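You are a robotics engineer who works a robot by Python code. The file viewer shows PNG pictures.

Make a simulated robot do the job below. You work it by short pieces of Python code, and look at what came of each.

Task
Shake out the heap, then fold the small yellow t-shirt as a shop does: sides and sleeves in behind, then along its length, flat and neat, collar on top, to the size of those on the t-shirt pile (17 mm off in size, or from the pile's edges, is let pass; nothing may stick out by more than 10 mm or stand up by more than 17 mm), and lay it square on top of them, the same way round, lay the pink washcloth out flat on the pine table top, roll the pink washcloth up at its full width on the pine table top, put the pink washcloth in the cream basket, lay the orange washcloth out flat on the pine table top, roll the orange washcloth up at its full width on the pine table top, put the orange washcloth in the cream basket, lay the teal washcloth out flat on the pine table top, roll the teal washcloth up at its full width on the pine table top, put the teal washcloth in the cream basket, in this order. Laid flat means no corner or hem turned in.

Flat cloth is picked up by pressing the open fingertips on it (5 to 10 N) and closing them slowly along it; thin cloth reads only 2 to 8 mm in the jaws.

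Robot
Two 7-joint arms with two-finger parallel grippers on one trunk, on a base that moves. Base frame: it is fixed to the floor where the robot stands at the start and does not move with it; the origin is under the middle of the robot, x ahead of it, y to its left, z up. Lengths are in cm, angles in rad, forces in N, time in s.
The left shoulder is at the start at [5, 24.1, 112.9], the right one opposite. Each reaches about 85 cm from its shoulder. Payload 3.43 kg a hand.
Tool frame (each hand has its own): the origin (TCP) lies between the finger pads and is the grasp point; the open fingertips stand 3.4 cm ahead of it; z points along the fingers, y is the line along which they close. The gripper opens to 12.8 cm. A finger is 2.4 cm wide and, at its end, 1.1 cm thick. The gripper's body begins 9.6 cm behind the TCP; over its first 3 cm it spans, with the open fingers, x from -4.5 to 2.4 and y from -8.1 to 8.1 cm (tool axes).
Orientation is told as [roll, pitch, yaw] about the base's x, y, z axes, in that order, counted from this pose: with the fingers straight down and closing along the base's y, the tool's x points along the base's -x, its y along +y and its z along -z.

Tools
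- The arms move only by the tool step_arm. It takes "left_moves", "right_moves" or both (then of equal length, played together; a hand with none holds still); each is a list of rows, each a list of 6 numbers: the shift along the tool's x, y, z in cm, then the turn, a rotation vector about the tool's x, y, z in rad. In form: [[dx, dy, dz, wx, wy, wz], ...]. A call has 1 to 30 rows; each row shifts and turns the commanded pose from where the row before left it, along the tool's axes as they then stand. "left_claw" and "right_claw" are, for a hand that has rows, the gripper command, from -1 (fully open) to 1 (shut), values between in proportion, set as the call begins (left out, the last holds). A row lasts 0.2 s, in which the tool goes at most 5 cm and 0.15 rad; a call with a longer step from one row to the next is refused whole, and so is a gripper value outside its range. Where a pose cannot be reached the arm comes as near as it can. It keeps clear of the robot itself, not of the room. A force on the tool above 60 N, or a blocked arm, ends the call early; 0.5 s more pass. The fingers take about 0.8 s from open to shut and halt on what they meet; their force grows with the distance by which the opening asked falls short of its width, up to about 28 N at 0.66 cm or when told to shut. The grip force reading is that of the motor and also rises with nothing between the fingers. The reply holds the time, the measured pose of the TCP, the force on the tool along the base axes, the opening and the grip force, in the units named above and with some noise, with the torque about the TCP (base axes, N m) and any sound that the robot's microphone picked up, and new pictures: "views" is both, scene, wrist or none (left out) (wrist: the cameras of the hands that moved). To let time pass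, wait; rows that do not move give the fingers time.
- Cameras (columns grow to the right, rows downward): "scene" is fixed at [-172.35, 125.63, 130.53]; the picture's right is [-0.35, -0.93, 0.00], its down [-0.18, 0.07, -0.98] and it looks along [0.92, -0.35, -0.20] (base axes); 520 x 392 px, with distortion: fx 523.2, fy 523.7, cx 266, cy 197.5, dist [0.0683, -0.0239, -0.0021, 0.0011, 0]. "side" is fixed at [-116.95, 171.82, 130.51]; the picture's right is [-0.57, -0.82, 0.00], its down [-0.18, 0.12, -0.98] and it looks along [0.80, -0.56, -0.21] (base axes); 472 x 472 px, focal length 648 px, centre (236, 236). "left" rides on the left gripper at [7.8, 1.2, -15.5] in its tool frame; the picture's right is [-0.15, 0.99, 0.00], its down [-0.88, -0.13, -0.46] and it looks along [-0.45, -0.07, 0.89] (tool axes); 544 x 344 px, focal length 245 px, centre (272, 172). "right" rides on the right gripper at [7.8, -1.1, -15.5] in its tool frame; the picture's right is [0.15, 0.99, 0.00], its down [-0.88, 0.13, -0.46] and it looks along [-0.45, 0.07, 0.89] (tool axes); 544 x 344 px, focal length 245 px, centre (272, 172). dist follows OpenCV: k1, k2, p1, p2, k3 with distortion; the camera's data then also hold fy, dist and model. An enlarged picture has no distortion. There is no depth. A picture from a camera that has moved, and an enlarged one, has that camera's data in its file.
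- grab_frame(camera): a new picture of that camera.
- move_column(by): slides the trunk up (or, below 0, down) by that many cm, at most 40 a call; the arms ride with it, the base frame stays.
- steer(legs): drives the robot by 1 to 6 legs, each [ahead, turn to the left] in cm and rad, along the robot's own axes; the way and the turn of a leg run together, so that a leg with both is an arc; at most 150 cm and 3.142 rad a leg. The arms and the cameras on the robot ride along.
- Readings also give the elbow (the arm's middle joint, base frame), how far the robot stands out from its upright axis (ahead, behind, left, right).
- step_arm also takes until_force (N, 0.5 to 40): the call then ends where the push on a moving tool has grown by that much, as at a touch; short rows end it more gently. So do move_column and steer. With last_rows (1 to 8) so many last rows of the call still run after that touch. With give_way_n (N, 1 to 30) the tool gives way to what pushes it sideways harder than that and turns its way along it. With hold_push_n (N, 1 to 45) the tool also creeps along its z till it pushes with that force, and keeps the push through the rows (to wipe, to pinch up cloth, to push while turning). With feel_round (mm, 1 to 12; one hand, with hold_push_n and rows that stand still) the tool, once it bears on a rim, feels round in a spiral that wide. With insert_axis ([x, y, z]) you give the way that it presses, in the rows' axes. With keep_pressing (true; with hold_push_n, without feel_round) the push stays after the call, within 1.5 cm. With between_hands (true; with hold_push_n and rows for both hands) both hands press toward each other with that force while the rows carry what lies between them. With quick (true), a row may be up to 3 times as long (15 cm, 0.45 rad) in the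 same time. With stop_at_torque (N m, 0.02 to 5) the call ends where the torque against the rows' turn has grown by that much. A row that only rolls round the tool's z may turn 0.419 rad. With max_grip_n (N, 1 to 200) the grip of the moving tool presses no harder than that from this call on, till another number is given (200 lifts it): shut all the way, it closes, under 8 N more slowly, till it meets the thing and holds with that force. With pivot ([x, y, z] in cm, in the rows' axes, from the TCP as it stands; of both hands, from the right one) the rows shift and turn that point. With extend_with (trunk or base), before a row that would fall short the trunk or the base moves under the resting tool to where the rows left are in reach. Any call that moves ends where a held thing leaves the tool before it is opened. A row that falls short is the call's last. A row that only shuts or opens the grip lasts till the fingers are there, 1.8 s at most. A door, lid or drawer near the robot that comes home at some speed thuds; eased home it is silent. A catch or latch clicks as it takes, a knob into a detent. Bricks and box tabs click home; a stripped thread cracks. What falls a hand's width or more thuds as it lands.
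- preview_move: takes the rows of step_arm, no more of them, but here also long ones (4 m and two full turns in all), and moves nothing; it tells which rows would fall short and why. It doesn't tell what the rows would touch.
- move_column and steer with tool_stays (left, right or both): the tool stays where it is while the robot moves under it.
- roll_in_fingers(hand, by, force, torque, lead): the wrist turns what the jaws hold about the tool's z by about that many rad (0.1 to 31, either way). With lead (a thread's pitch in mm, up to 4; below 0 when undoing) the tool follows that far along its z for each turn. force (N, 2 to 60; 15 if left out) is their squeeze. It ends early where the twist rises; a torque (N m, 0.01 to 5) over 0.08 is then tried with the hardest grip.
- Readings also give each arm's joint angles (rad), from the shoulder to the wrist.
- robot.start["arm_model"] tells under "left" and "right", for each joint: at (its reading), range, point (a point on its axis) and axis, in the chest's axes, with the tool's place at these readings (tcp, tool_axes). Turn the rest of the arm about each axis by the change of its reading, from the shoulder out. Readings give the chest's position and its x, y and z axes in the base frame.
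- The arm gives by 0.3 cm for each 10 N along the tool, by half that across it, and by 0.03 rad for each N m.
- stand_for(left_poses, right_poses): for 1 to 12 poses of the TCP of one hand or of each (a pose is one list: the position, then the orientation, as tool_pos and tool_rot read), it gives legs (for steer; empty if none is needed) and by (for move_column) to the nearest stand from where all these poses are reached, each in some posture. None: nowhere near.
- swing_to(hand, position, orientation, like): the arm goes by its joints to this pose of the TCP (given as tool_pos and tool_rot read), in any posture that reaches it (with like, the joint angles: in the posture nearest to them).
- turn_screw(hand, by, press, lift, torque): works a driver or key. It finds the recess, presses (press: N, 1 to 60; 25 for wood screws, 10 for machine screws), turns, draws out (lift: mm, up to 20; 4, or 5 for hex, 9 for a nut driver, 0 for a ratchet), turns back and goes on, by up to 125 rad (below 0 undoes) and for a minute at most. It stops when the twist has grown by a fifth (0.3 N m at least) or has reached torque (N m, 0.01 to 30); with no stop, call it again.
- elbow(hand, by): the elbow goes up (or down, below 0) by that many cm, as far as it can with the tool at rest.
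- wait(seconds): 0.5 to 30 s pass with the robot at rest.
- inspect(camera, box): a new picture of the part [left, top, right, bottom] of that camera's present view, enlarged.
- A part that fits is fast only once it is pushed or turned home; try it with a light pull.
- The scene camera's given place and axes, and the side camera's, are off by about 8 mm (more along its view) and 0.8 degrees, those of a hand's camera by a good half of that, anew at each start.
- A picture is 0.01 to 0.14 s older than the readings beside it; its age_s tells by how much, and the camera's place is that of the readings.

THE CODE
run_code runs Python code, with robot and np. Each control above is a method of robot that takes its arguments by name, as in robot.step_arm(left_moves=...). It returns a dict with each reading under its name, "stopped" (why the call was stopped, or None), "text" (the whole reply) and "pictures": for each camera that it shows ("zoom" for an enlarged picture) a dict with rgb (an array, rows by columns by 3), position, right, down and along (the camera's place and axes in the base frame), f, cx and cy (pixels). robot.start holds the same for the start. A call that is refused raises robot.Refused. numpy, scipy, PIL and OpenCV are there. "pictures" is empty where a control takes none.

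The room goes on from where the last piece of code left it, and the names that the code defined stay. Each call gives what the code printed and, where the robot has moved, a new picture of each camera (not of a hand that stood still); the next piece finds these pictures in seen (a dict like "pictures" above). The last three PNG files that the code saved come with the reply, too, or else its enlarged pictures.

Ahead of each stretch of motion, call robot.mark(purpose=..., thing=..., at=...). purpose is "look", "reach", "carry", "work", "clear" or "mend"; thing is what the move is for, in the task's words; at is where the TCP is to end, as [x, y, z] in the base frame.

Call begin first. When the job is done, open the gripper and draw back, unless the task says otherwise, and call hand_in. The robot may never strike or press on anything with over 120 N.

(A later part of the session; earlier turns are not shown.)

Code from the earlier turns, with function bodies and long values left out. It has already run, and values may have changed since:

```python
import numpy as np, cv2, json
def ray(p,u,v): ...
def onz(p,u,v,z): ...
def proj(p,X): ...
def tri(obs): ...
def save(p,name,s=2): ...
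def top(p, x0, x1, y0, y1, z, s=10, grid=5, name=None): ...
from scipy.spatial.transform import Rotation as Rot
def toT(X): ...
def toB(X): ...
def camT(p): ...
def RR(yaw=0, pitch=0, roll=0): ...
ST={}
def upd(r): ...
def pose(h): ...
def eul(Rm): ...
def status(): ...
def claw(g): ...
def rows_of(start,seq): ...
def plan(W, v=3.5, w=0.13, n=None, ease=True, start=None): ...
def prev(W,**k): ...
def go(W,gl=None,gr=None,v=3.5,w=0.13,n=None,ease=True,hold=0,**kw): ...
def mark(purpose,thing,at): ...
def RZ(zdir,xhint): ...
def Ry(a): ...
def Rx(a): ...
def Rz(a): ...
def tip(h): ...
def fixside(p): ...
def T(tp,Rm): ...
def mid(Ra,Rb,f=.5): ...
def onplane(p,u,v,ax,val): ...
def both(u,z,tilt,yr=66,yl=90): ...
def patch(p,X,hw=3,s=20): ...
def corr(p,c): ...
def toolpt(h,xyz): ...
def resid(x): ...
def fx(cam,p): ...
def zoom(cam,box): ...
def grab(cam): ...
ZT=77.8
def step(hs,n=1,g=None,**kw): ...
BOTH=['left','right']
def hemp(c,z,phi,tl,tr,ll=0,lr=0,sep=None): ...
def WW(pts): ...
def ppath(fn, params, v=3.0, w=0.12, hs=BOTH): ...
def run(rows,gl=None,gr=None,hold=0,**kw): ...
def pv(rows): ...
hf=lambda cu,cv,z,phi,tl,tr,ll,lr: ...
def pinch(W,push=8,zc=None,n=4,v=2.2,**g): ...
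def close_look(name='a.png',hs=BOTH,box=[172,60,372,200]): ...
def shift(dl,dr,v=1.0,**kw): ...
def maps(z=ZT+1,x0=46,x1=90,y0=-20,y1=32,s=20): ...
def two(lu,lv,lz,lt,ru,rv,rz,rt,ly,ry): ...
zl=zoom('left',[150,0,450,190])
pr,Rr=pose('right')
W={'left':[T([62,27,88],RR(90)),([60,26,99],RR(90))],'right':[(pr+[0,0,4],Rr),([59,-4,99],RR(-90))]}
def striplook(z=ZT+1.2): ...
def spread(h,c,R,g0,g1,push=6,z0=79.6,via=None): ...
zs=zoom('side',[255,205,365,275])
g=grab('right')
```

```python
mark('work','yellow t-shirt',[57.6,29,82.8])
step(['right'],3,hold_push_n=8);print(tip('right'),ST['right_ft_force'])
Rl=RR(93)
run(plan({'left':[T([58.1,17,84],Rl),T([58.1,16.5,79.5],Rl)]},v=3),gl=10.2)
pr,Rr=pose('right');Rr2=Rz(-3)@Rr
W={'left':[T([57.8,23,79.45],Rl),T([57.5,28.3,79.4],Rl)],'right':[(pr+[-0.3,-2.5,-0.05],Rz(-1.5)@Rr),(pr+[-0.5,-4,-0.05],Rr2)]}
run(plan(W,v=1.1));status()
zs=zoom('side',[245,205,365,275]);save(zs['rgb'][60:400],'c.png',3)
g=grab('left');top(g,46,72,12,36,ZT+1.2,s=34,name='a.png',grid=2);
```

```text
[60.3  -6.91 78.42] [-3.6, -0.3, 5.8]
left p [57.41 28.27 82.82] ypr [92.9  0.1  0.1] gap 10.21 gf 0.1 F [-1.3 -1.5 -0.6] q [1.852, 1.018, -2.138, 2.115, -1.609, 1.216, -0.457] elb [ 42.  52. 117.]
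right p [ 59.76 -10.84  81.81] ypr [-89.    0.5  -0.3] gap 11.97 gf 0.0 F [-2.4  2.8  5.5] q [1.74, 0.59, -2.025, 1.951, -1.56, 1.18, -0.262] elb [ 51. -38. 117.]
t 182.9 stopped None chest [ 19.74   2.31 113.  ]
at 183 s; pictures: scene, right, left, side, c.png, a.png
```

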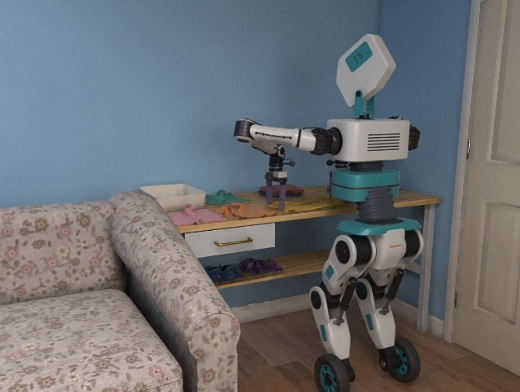

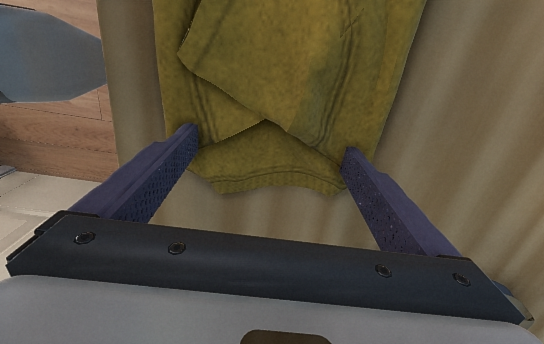

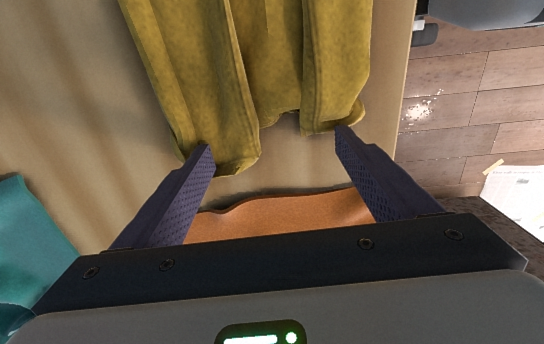

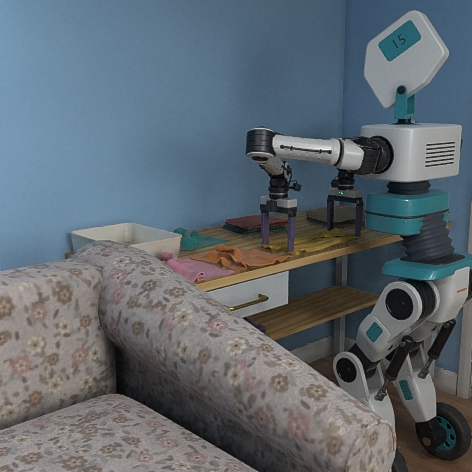

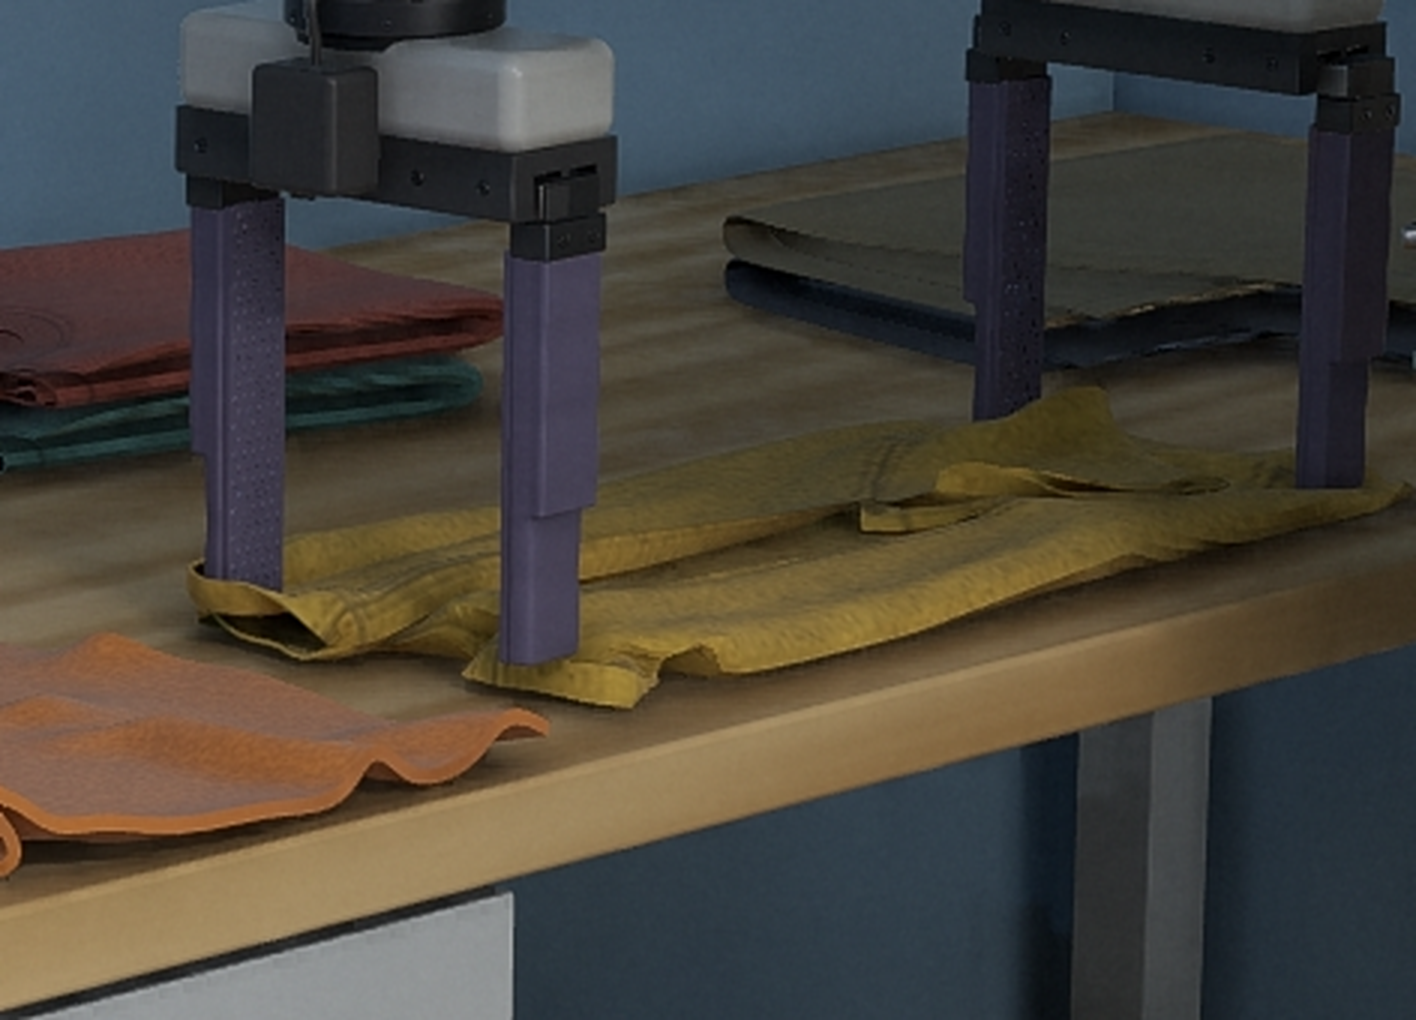

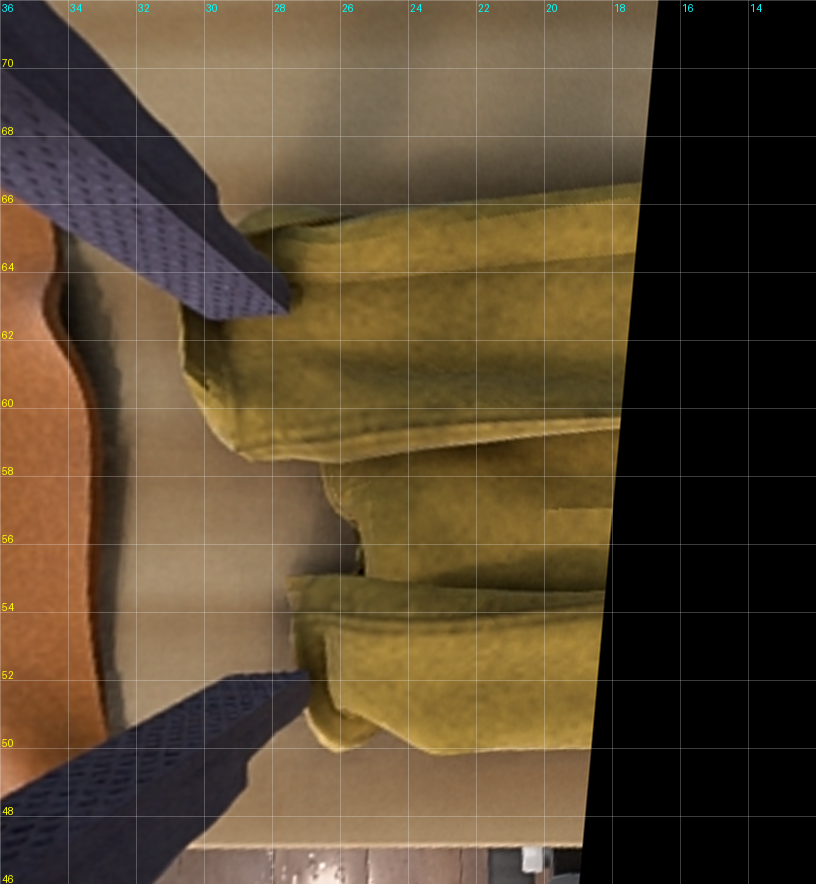

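```python
t=tip('left')
W={'left':[T(t+[0,-1.3,0.55],Rl),T(t+[0,-0.6,0.9],Rl),T(t+[0,1.6,1.0],Rl),T(t+[0,3.0,1.0],Rl)]}
run(plan(W,v=0.6));status()
zs=zoom('side',[245,205,365,275]);save(zs['rgb'][60:400],'c.png',3)
g=grab('left');top(g,46,72,12,36,ZT+1.2,s=34,name='a.png',grid=2);
```

```text
left p [57.4  31.34 83.79] ypr [93.   0.3 -0.3] gap 10.21 gf 0.1 F [-0.7  0.9 -1.2] q [1.878, 1.127, -2.129, 2.117, -1.606, 1.258, -0.559] elb [ 39.  54. 116.]
right p [ 59.76 -10.88  81.81] ypr [-89.2   0.4  -0.3] gap 11.97 gf 0.0 F [-2.9  2.2  5.5] q [1.74, 0.59, -2.025, 1.951, -1.562, 1.18, -0.262] elb [ 51. -38. 117.]
t 185.8 stopped None chest [ 19.74   2.31 112.99]
at 186 s; pictures: scene, left, side, c.png, a.png
```

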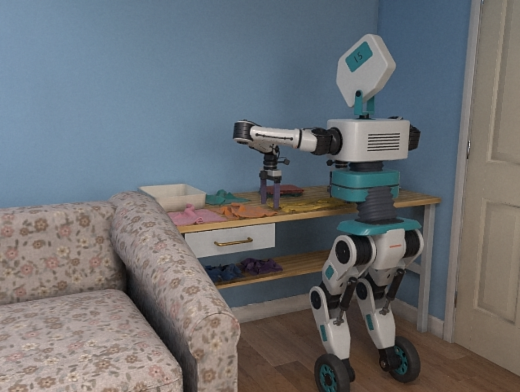

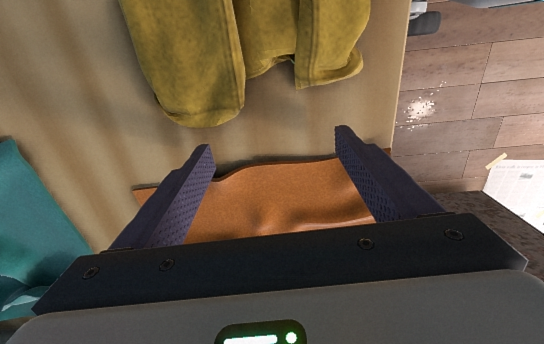

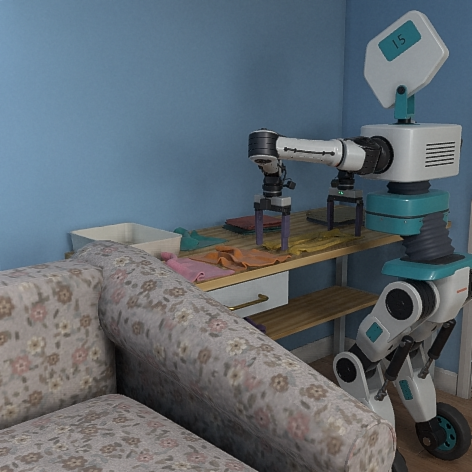

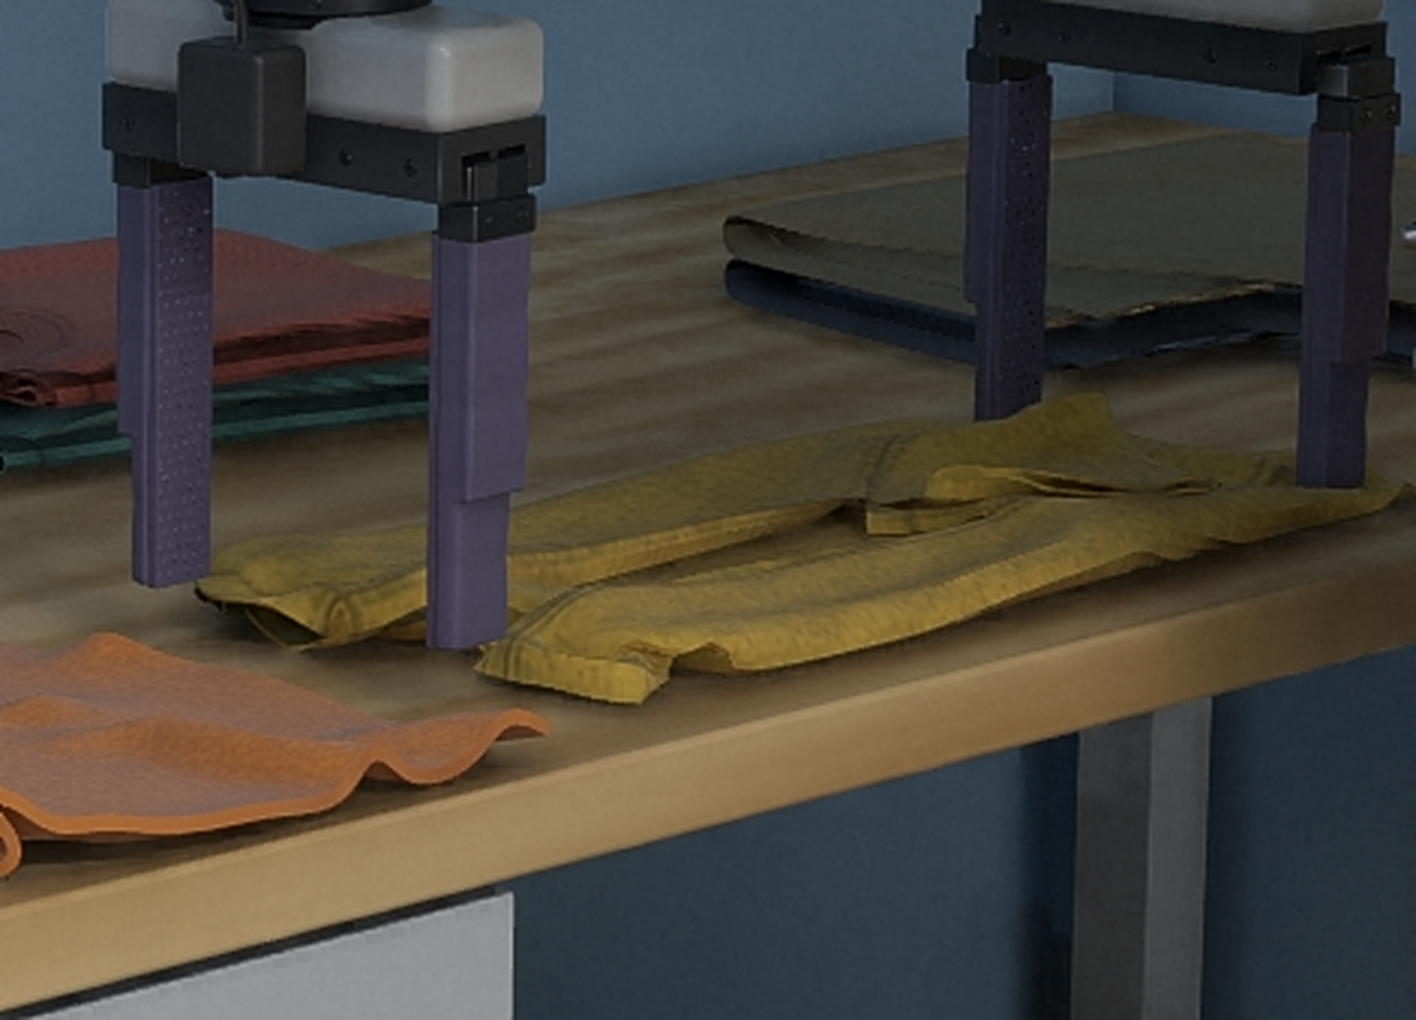

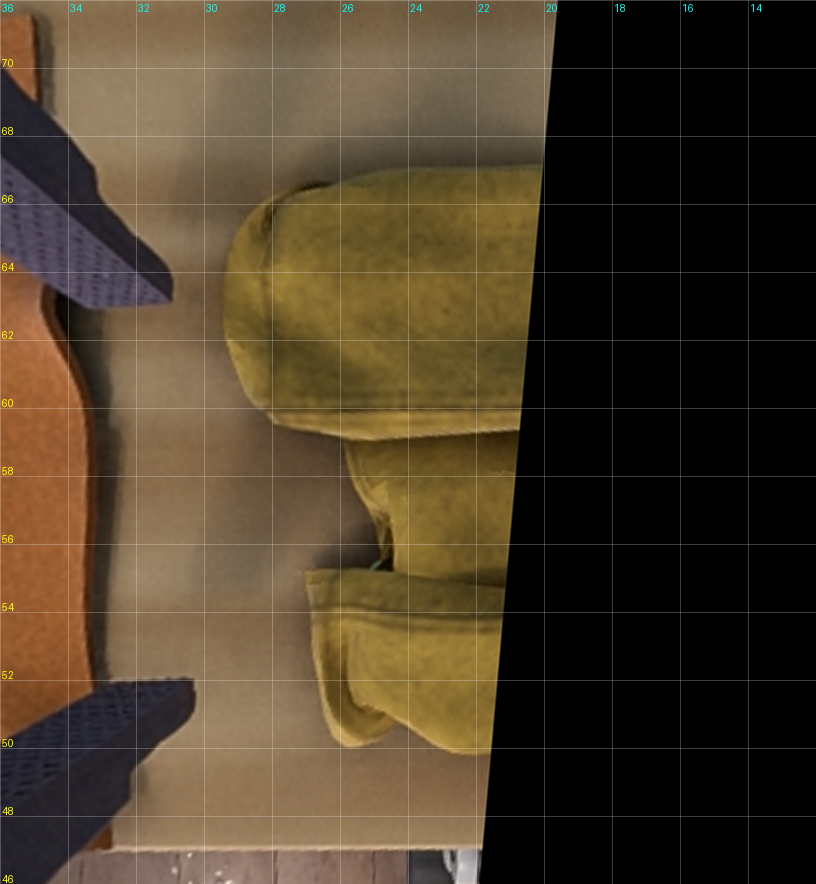

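```python
import inspect as _i
status()
```

```text
left p [57.4  31.34 83.79] ypr [93.   0.3 -0.3] gap 10.21 gf 0.1 F [-0.7  0.9 -1.2] q [1.878, 1.127, -2.129, 2.117, -1.606, 1.258, -0.559] elb [ 39.  54. 116.]
right p [ 59.76 -10.88  81.81] ypr [-89.2   0.4  -0.3] gap 11.97 gf 0.0 F [-2.9  2.2  5.5] q [1.74, 0.59, -2.025, 1.951, -1.562, 1.18, -0.262] elb [ 51. -38. 117.]
t 185.8 stopped None chest [ 19.74   2.31 112.99]
at 186 s; pictures: none, as the robot has not moved
```

```python
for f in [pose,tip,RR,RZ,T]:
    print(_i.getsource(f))
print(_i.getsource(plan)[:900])
striplook()
```

```text
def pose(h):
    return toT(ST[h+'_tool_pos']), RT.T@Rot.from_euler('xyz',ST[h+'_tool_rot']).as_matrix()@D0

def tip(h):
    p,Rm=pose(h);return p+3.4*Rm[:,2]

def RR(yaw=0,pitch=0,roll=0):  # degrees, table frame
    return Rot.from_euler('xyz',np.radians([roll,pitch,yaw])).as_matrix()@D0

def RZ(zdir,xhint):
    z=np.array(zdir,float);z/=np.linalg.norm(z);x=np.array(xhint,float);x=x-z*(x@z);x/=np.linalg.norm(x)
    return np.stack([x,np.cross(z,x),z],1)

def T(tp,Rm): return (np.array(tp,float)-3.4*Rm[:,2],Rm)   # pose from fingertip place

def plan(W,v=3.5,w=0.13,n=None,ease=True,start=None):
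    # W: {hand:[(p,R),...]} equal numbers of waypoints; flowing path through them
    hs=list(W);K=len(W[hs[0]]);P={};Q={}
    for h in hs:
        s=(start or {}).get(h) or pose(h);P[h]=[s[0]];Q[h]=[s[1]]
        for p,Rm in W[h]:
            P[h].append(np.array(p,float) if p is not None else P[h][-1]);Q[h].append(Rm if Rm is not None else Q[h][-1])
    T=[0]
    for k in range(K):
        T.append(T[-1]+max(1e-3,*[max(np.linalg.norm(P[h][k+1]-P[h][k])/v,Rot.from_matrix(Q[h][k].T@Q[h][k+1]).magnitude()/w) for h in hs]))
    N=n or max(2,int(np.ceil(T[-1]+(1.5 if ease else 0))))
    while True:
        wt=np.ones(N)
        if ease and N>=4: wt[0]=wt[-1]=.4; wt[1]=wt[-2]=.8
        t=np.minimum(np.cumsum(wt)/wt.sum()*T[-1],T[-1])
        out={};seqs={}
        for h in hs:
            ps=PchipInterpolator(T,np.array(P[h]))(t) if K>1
at 186 s; pictures: a.png, b.png, c.png
```

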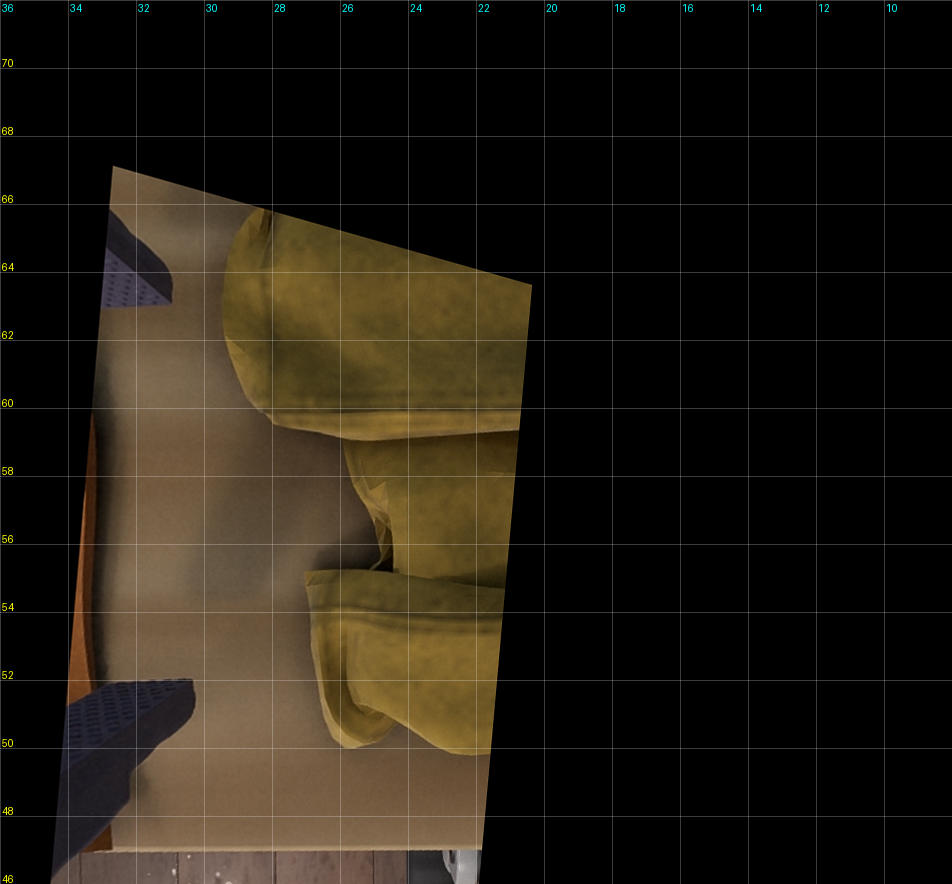

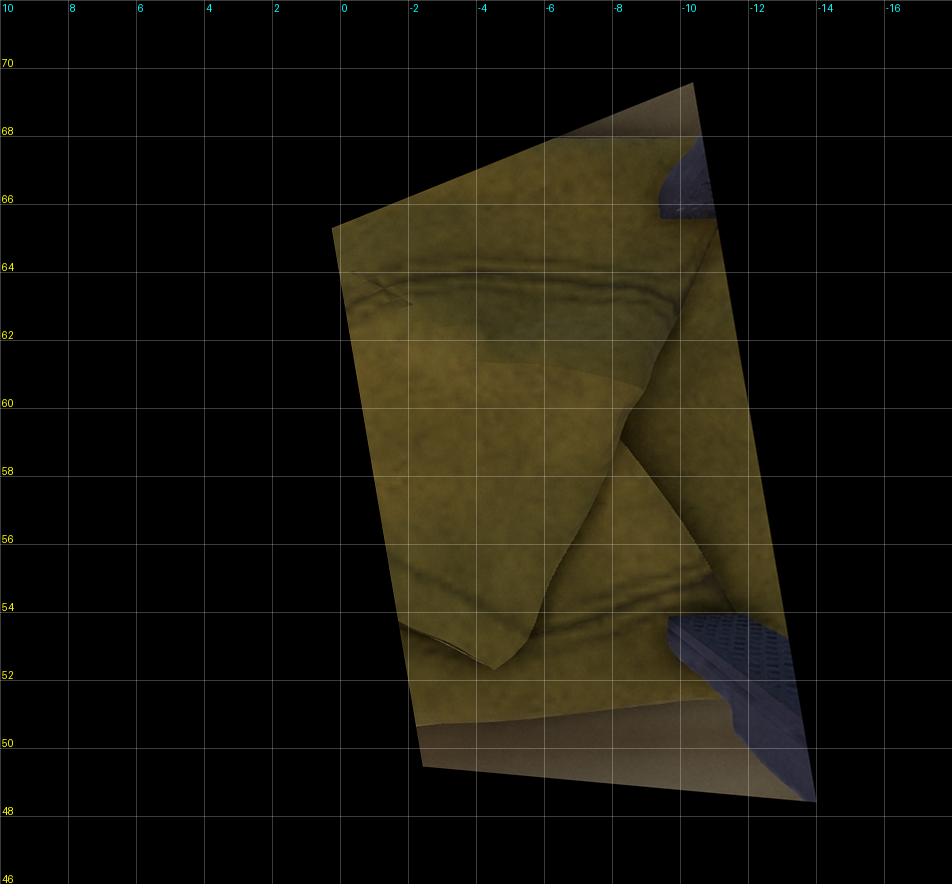

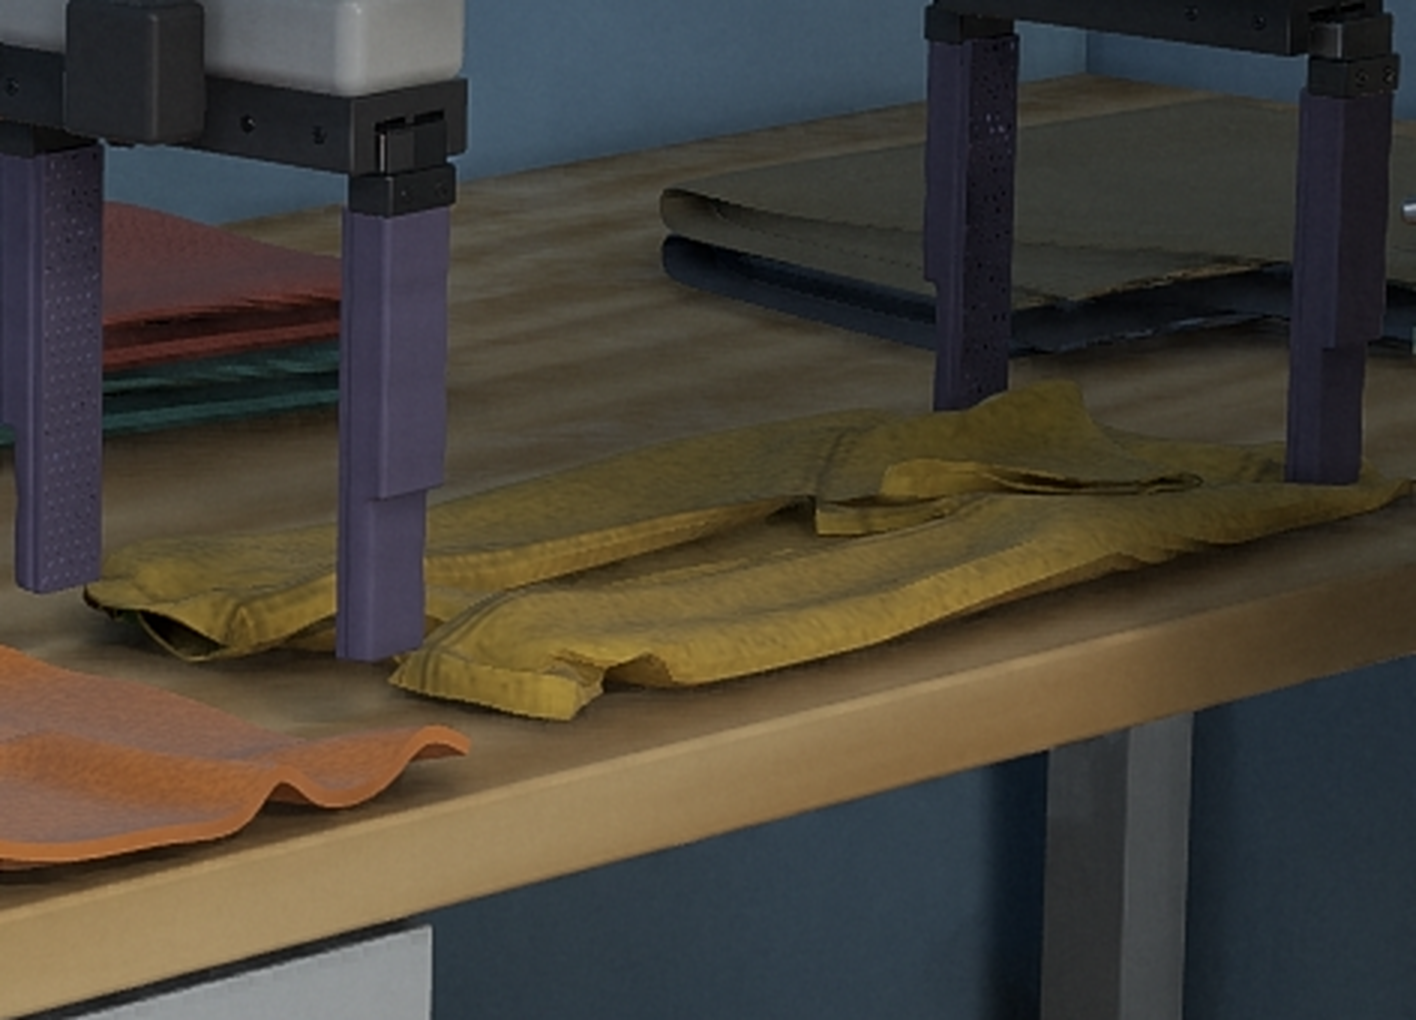

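```python
save(grab('side'),'a.png',2)
save(np.hstack([grab('left')['rgb'],grab('right')['rgb']]),'b.png',1)
save(zoom('side',[170,170,380,300]),'c.png',3)
print(BOTH, ST.keys())
```

```text
['left', 'right'] dict_keys(['stopped', 'text', 'time_s', 'left_tool_pos', 'left_tool_rot', 'left_ft_force', 'left_wrist_torque', 'left_finger_gap', 'left_gripper_force', 'left_joint angles', 'left_elbow', 'right_tool_pos', 'right_tool_rot', 'right_ft_force', 'right_wrist_torque', 'right_finger_gap', 'right_gripper_force', 'right_joint angles', 'right_elbow', 'trunk travel left (down, up)', 'robot x, y, heading', 'stands out', 'chest position', 'chest axes', "right joints allow a turn about the tool's z of", 'stopped in row 6 (right hand)', 'left_mean force', 'right_mean force', "left joints allow a turn about the tool's z of"])
at 186 s; pictures: a.png, b.png, c.png
```

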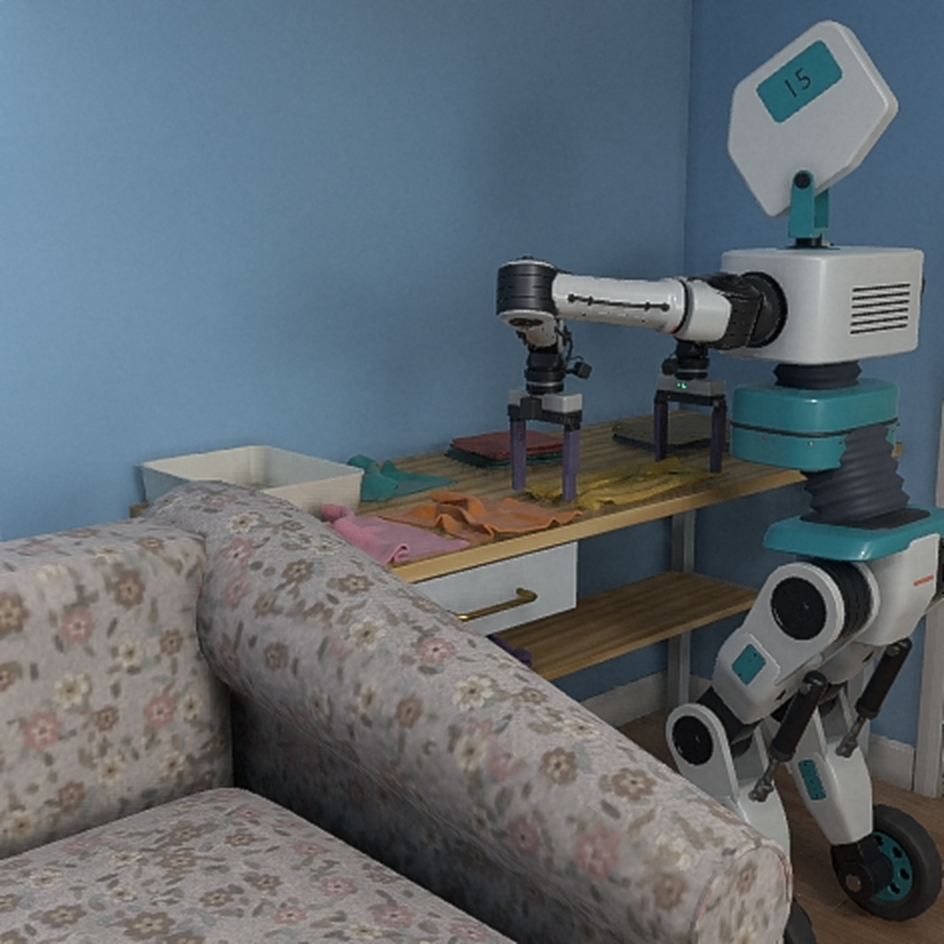

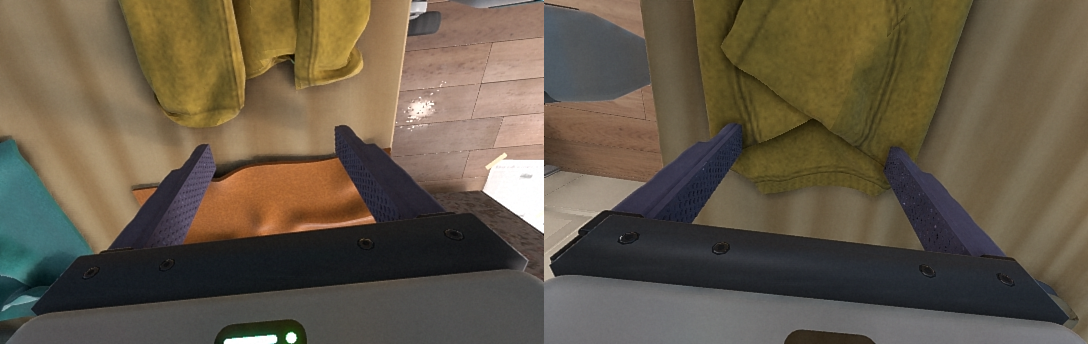

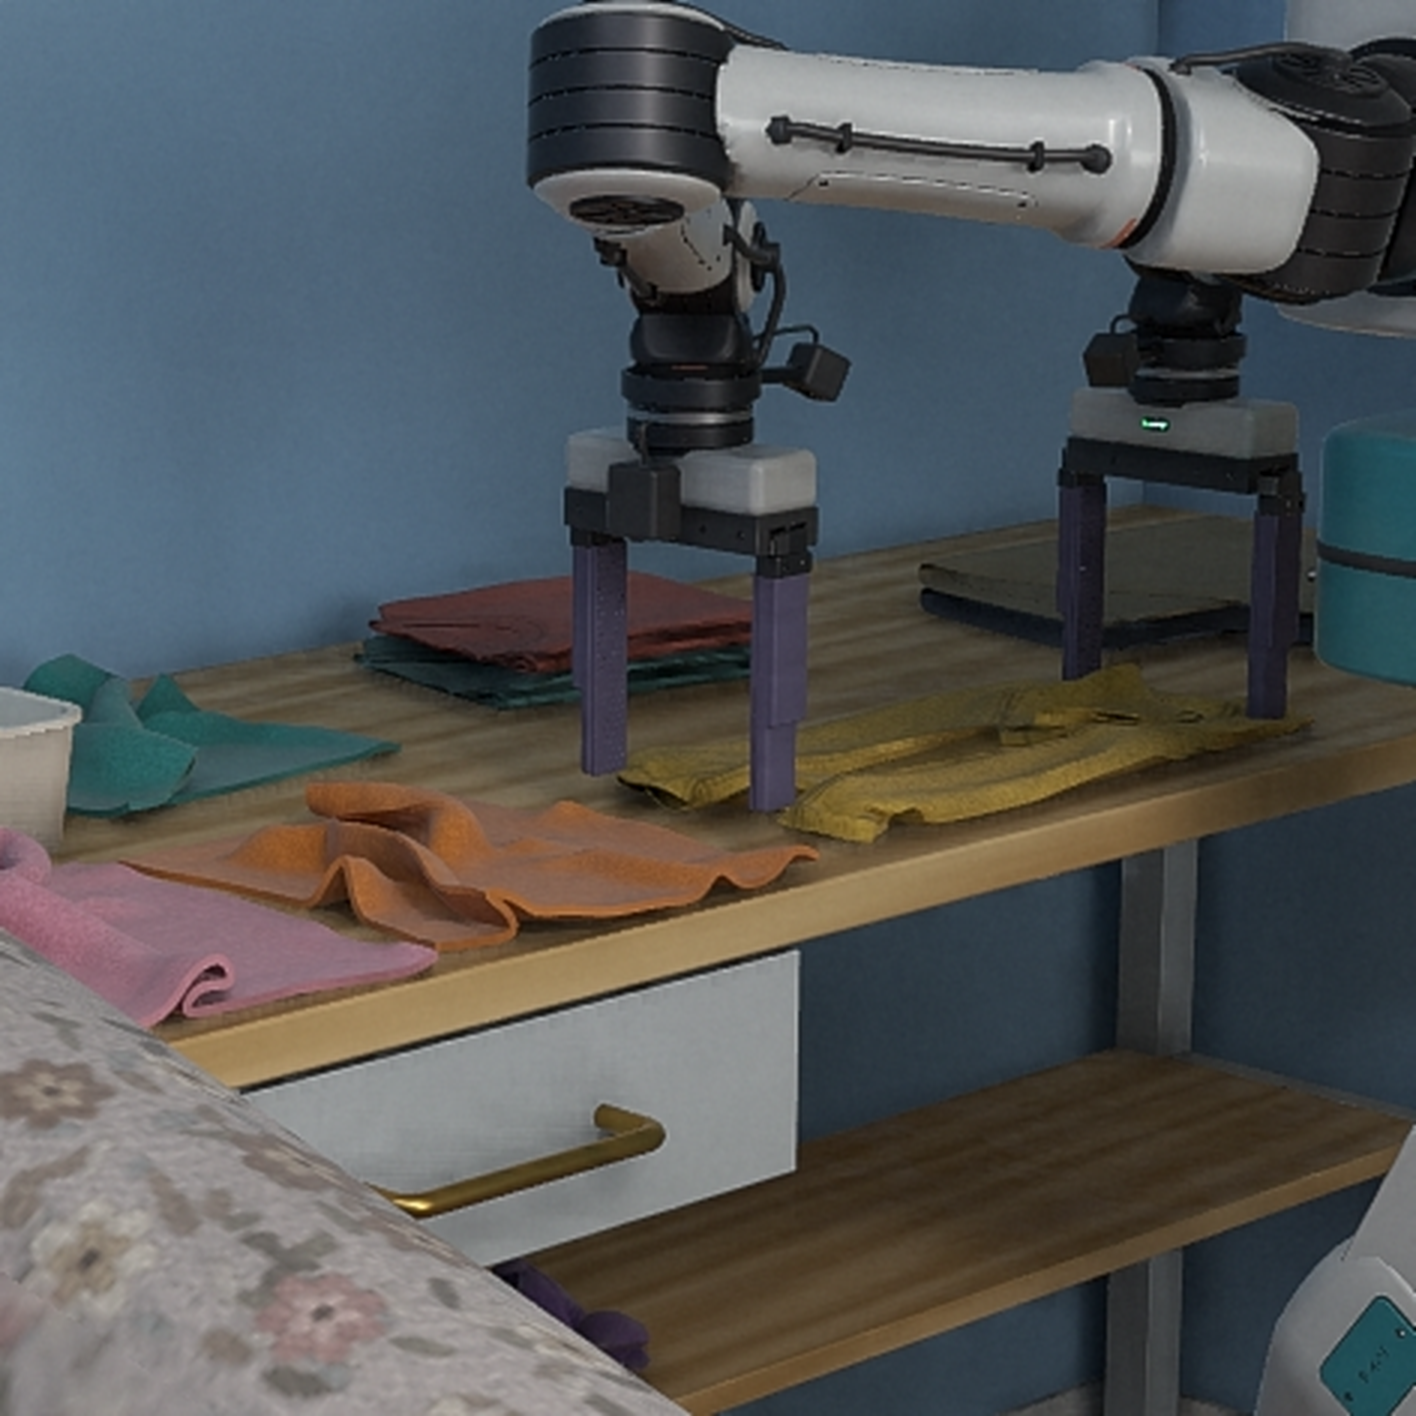

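```python
g=zoom('right',[130,60,400,230]);top(g,46,72,-20,4,ZT+0.5,s=36,name='a.png',grid=2)
def hemL(v,z,tilt=0,lean=8,u=65): return T([u,v,z],Rx(tilt)@Ry(lean)@RR(180))
def hemR(v,z,tilt=0,lean=8,u=52.2): return T([u,v,z],Rx(tilt)@Ry(-lean)@RR(0))
print(hemL(28,79)[1][:,2],hemR(26,79)[1][:,2])
for lean in (0,5,10):
    W={'left':[T([60,31,86],RR(130)),hemL(28.2,83,0,lean),hemL(28.2,79,0,lean),hemL(8,92,0,lean),hemL(-12,81,0,lean)],
       'right':[T([56,0,88],RR(-60)),hemR(25.9,83,0,lean),hemR(25.9,79,0,lean),hemR(8,91,10,lean),hemR(-10,81,30,lean)]}
    print(lean);pv(plan(W))
```

```text
[-0.14  0.   -0.99] [ 0.14  0.   -0.99]
0
30 rows: right hand would fall short: row 12, 13, 14, 24, 25, 26, 27, 28, 29, 30 (row 12: the arm would meet the robot's body; short by 3.4 cm and 0.122 rad; another posture of the arm reaches the last pose; with extend_with the robot looks for a place from which the rows are in reach)
5
30 rows: left hand would fall short: row 30 (row 30: the arm would meet the robot's body; short by 0.9 cm and 0.0 rad; no clear posture reaches the last pose from here; it does with the base 20.0 cm ahead and 0.0 to the left and the trunk moved by -15.0; it does with the tool turned by [-0.262, -0.035, 0.017] rad about the base axes; with extend_with the robot looks for a place from which the rows are in reach)
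right hand would fall short: row 11, 12, 13, 14, 23, 24, 25, 26, 27, 28, 29, 30 (row 11: the arm would meet the robot's body; short by 0.6 cm and 0.017 rad; another posture of the arm reaches the last pose; with extend_with the robot looks for a place from which the rows are in reach)
10
30 rows: left hand would fall short: row 29, 30 (row 29: the arm would meet the robot's body; short by 2.0 cm and 0.0 rad; no clear posture reaches the last pose from here; it does with the base 20.0 cm ahead and 0.0 to the left and the trunk moved by -15.0; it does with the tool turned by [-0.262, -0.035, 0.052] rad about the base axes; with extend_with the robot looks for a place from which the rows are in reach)
right hand would fall short: row 11, 12, 13, 14, 22, 23, 24, 25, 26, 27, 28, 29, 30 (row 11: the arm would meet the robot's body; short by 1.0 cm and 0.035 rad; another posture of the arm reaches the last pose; with extend_with the robot looks for a place from which the rows are in reach)
at 186 s; pictures: scene, side, a.png
```

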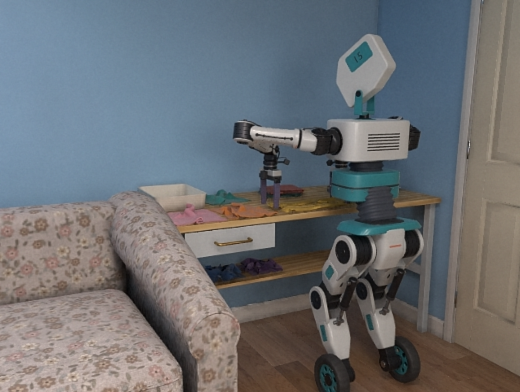

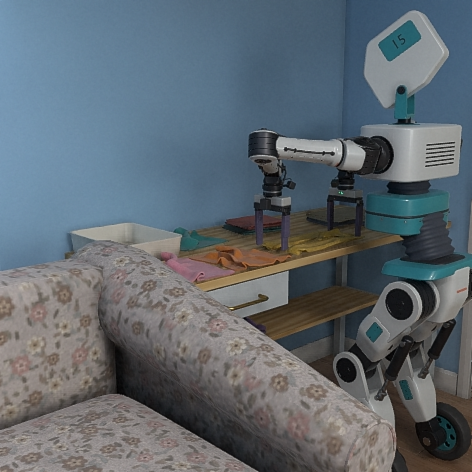

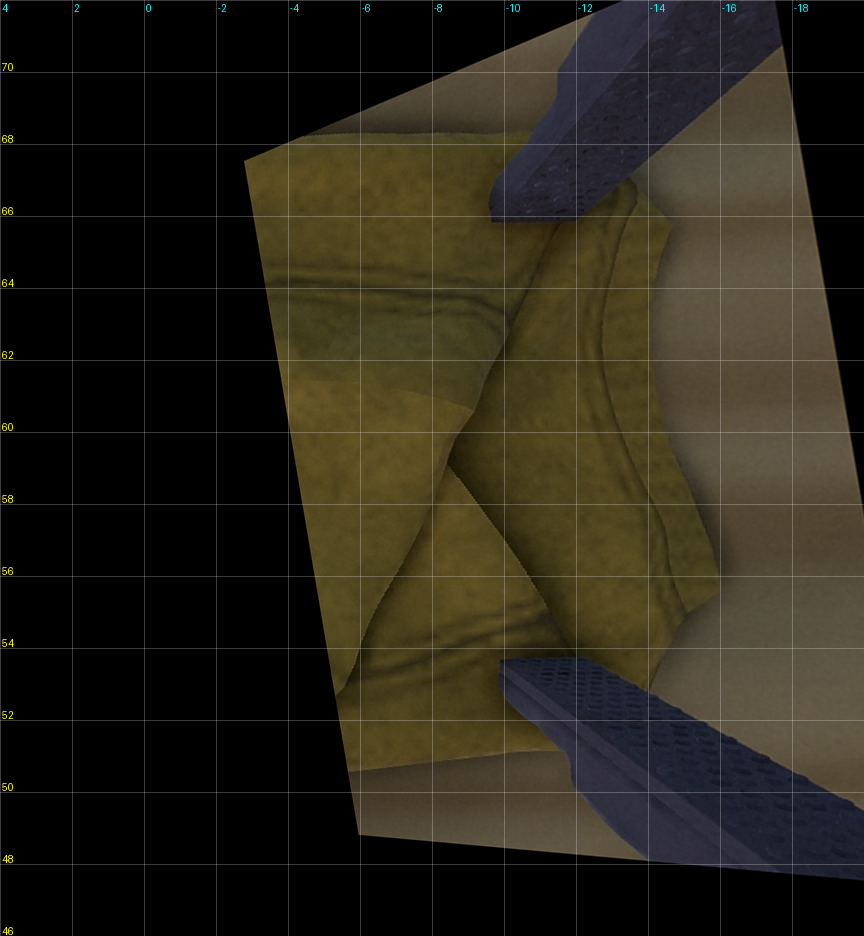

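```python
def pvq(rows):
    N=len(list(rows.values())[0]);k=int(np.ceil(N/30));rr={}
    for h in rows:
        p,Rm=np.zeros(3),np.eye(3);seq=[]
        for x in rows[h]:
            p=p+Rm@np.array(x[:3]);Rm=Rm@Rot.from_rotvec(x[3:]).as_matrix();seq.append((p,Rm))
        rr[h]=rows_of((np.zeros(3),np.eye(3)),seq[(N-1)%k::k])
    t=robot.preview_move(**{h+'_moves':rr[h] for h in rr})['text']
    import re
    return 'OK' if 'every row is in reach' in t else ' | '.join(l[:170] for l in t.split('\n'))
def pw(W):  # preview by waypoints only (long rows)
    rr={h:rows_of(pose(h),W[h]) for h in W}
    t=robot.preview_move(**{h+'_moves':rr[h] for h in rr})['text']
    return 'OK' if 'every row is in reach' in t else ' | '.join(l[:150] for l in t.split('\n'))
Laway=T([62,45,90],RR(120))
for yaw in (0,-20,-40):
  for lean in (0,-10):
    R_=Ry(-lean)@RR(yaw)
    print('R',yaw,lean,pw({'left':[Laway]*7,'right':[T([56,0,88],RR(-60)),T([53,15,84],R_),T([52.5,22,79],R_),T([52.5,26,79],R_),T([52.5,8,91],R_),T([52.5,-10,81],R_),T([52.5,-10,81],Rx(30)@R_)]}))
Raway=T([58,-40,90],RR(-60))
for yaw in (180,160,140):
    R_=RR(yaw)
    print('L',yaw,pw({'right':[Raway]*6,'left':[T([62,31,86],RR(130)),T([65,28,79],R_),T([65,8,91],R_),T([65,-8,83],R_),T([65,-12,81],R_),T([65,-12,81],Rx(15)@R_)]}))
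```

```text
R 0 0 right hand would fall short: row 3, 4, 5 (row 3: the arm would meet the robot's body; short by 3.9 cm and 0.0 rad; another posture of the arm reaches 
R 0 -10 right hand would fall short: row 3, 4, 5 (row 3: the arm would meet the robot's body; short by 3.8 cm and 0.0 rad; another posture of the arm reaches 
R -20 0 right hand would fall short: row 3, 4, 5 (row 3: the arm would meet the robot's body; short by 4.0 cm and 0.0 rad; another posture of the arm reaches 
R -20 -10 right hand would fall short: row 3, 4, 5 (row 3: the arm would meet the robot's body; short by 3.8 cm and 0.0 rad; another posture of the arm reaches 
R -40 0 right hand would fall short: row 3, 4, 5 (row 3: the arm would meet the robot's body; short by 4.2 cm and 0.0 rad; another posture of the arm reaches 
R -40 -10 right hand would fall short: row 3, 4, 5 (row 3: the arm would meet the robot's body; short by 3.9 cm and 0.0 rad; another posture of the arm reaches 
L 180 left hand would fall short: row 5, 6 (row 5: the arm would meet the robot's body; short by 0.6 cm and 0.0 rad; no clear posture reaches the last pose 
L 160 left hand would fall short: row 5, 6 (row 5: the arm would meet the robot's body; short by 0.6 cm and 0.0 rad; no clear posture reaches the last pose 
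L 140 left hand would fall short: row 5, 6 (row 5: the arm would meet the robot's body; short by 0.6 cm and 0.0 rad; no clear posture reaches the last pose
at 186 s; pictures: scene, side
```

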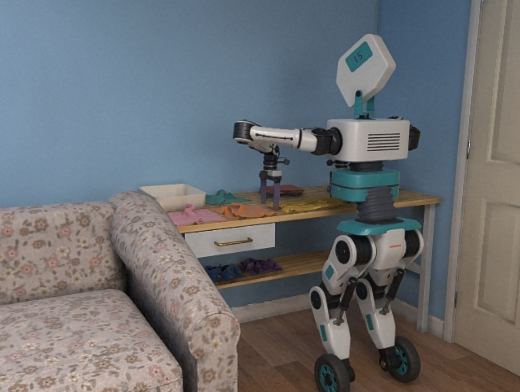

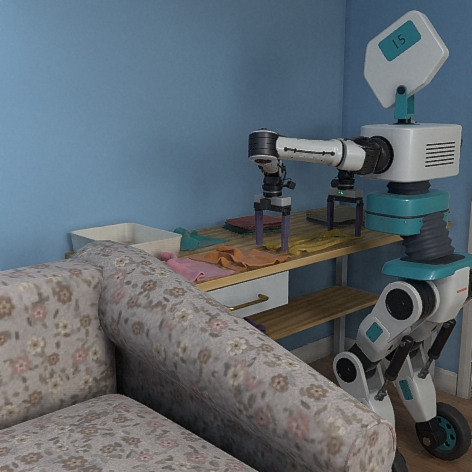

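```python
print(ST['robot x, y, heading'],ST['stands out'],ST['trunk travel left (down, up)'])
mark('work','small yellow t-shirt',[55,-4,83])
R0=RR(-89)
run(plan({'right':[T([59.8,-10.9,82.2],R0)]},v=2.2))
run(plan({'right':[T([63,-9,82.8],R0),T([65,-7,81.5],R0),T([64.8,-6.8,79.5],R0)]},v=1.8),gr=0.6)
run(plan({'right':[T([60,-6.2,79.55],R0),T([55.5,-4.2,79.6],R0),T([54,-3,81.5],R0),T([54,2,88],RR(-70))]},v=1.8))
status()
g=grab('right');top(g,46,72,-18,30,ZT+1,s=24,name='a.png',grid=2)
zs=zoom('side',[255,205,365,275]);save(zs['rgb'][60:400],'c.png',3)
```

```text
[19.39, 4.92, 0.133] [48.0, 28.0, 58.0, 47.0] [-30.1, 10.1]
left p [57.42 31.33 83.77] ypr [93.   0.2 -0.3] gap 10.21 gf 0.1 F [-0.8  1.  -1. ] q [1.878, 1.126, -2.128, 2.117, -1.604, 1.26, -0.559] elb [ 39.  54. 116.]
right p [54.03  2.01 91.38] ypr [-70.    0.   -0.1] gap 0.55 gf 0.0 F [-2.6  1.   1.6] q [1.869, 0.243, -1.789, 1.939, -1.346, 1.337, -0.281] elb [ 54. -27. 122.]
t 191.8 stopped None chest [ 19.77   2.31 112.96]
at 192 s; pictures: scene, right, side, a.png, c.png
```

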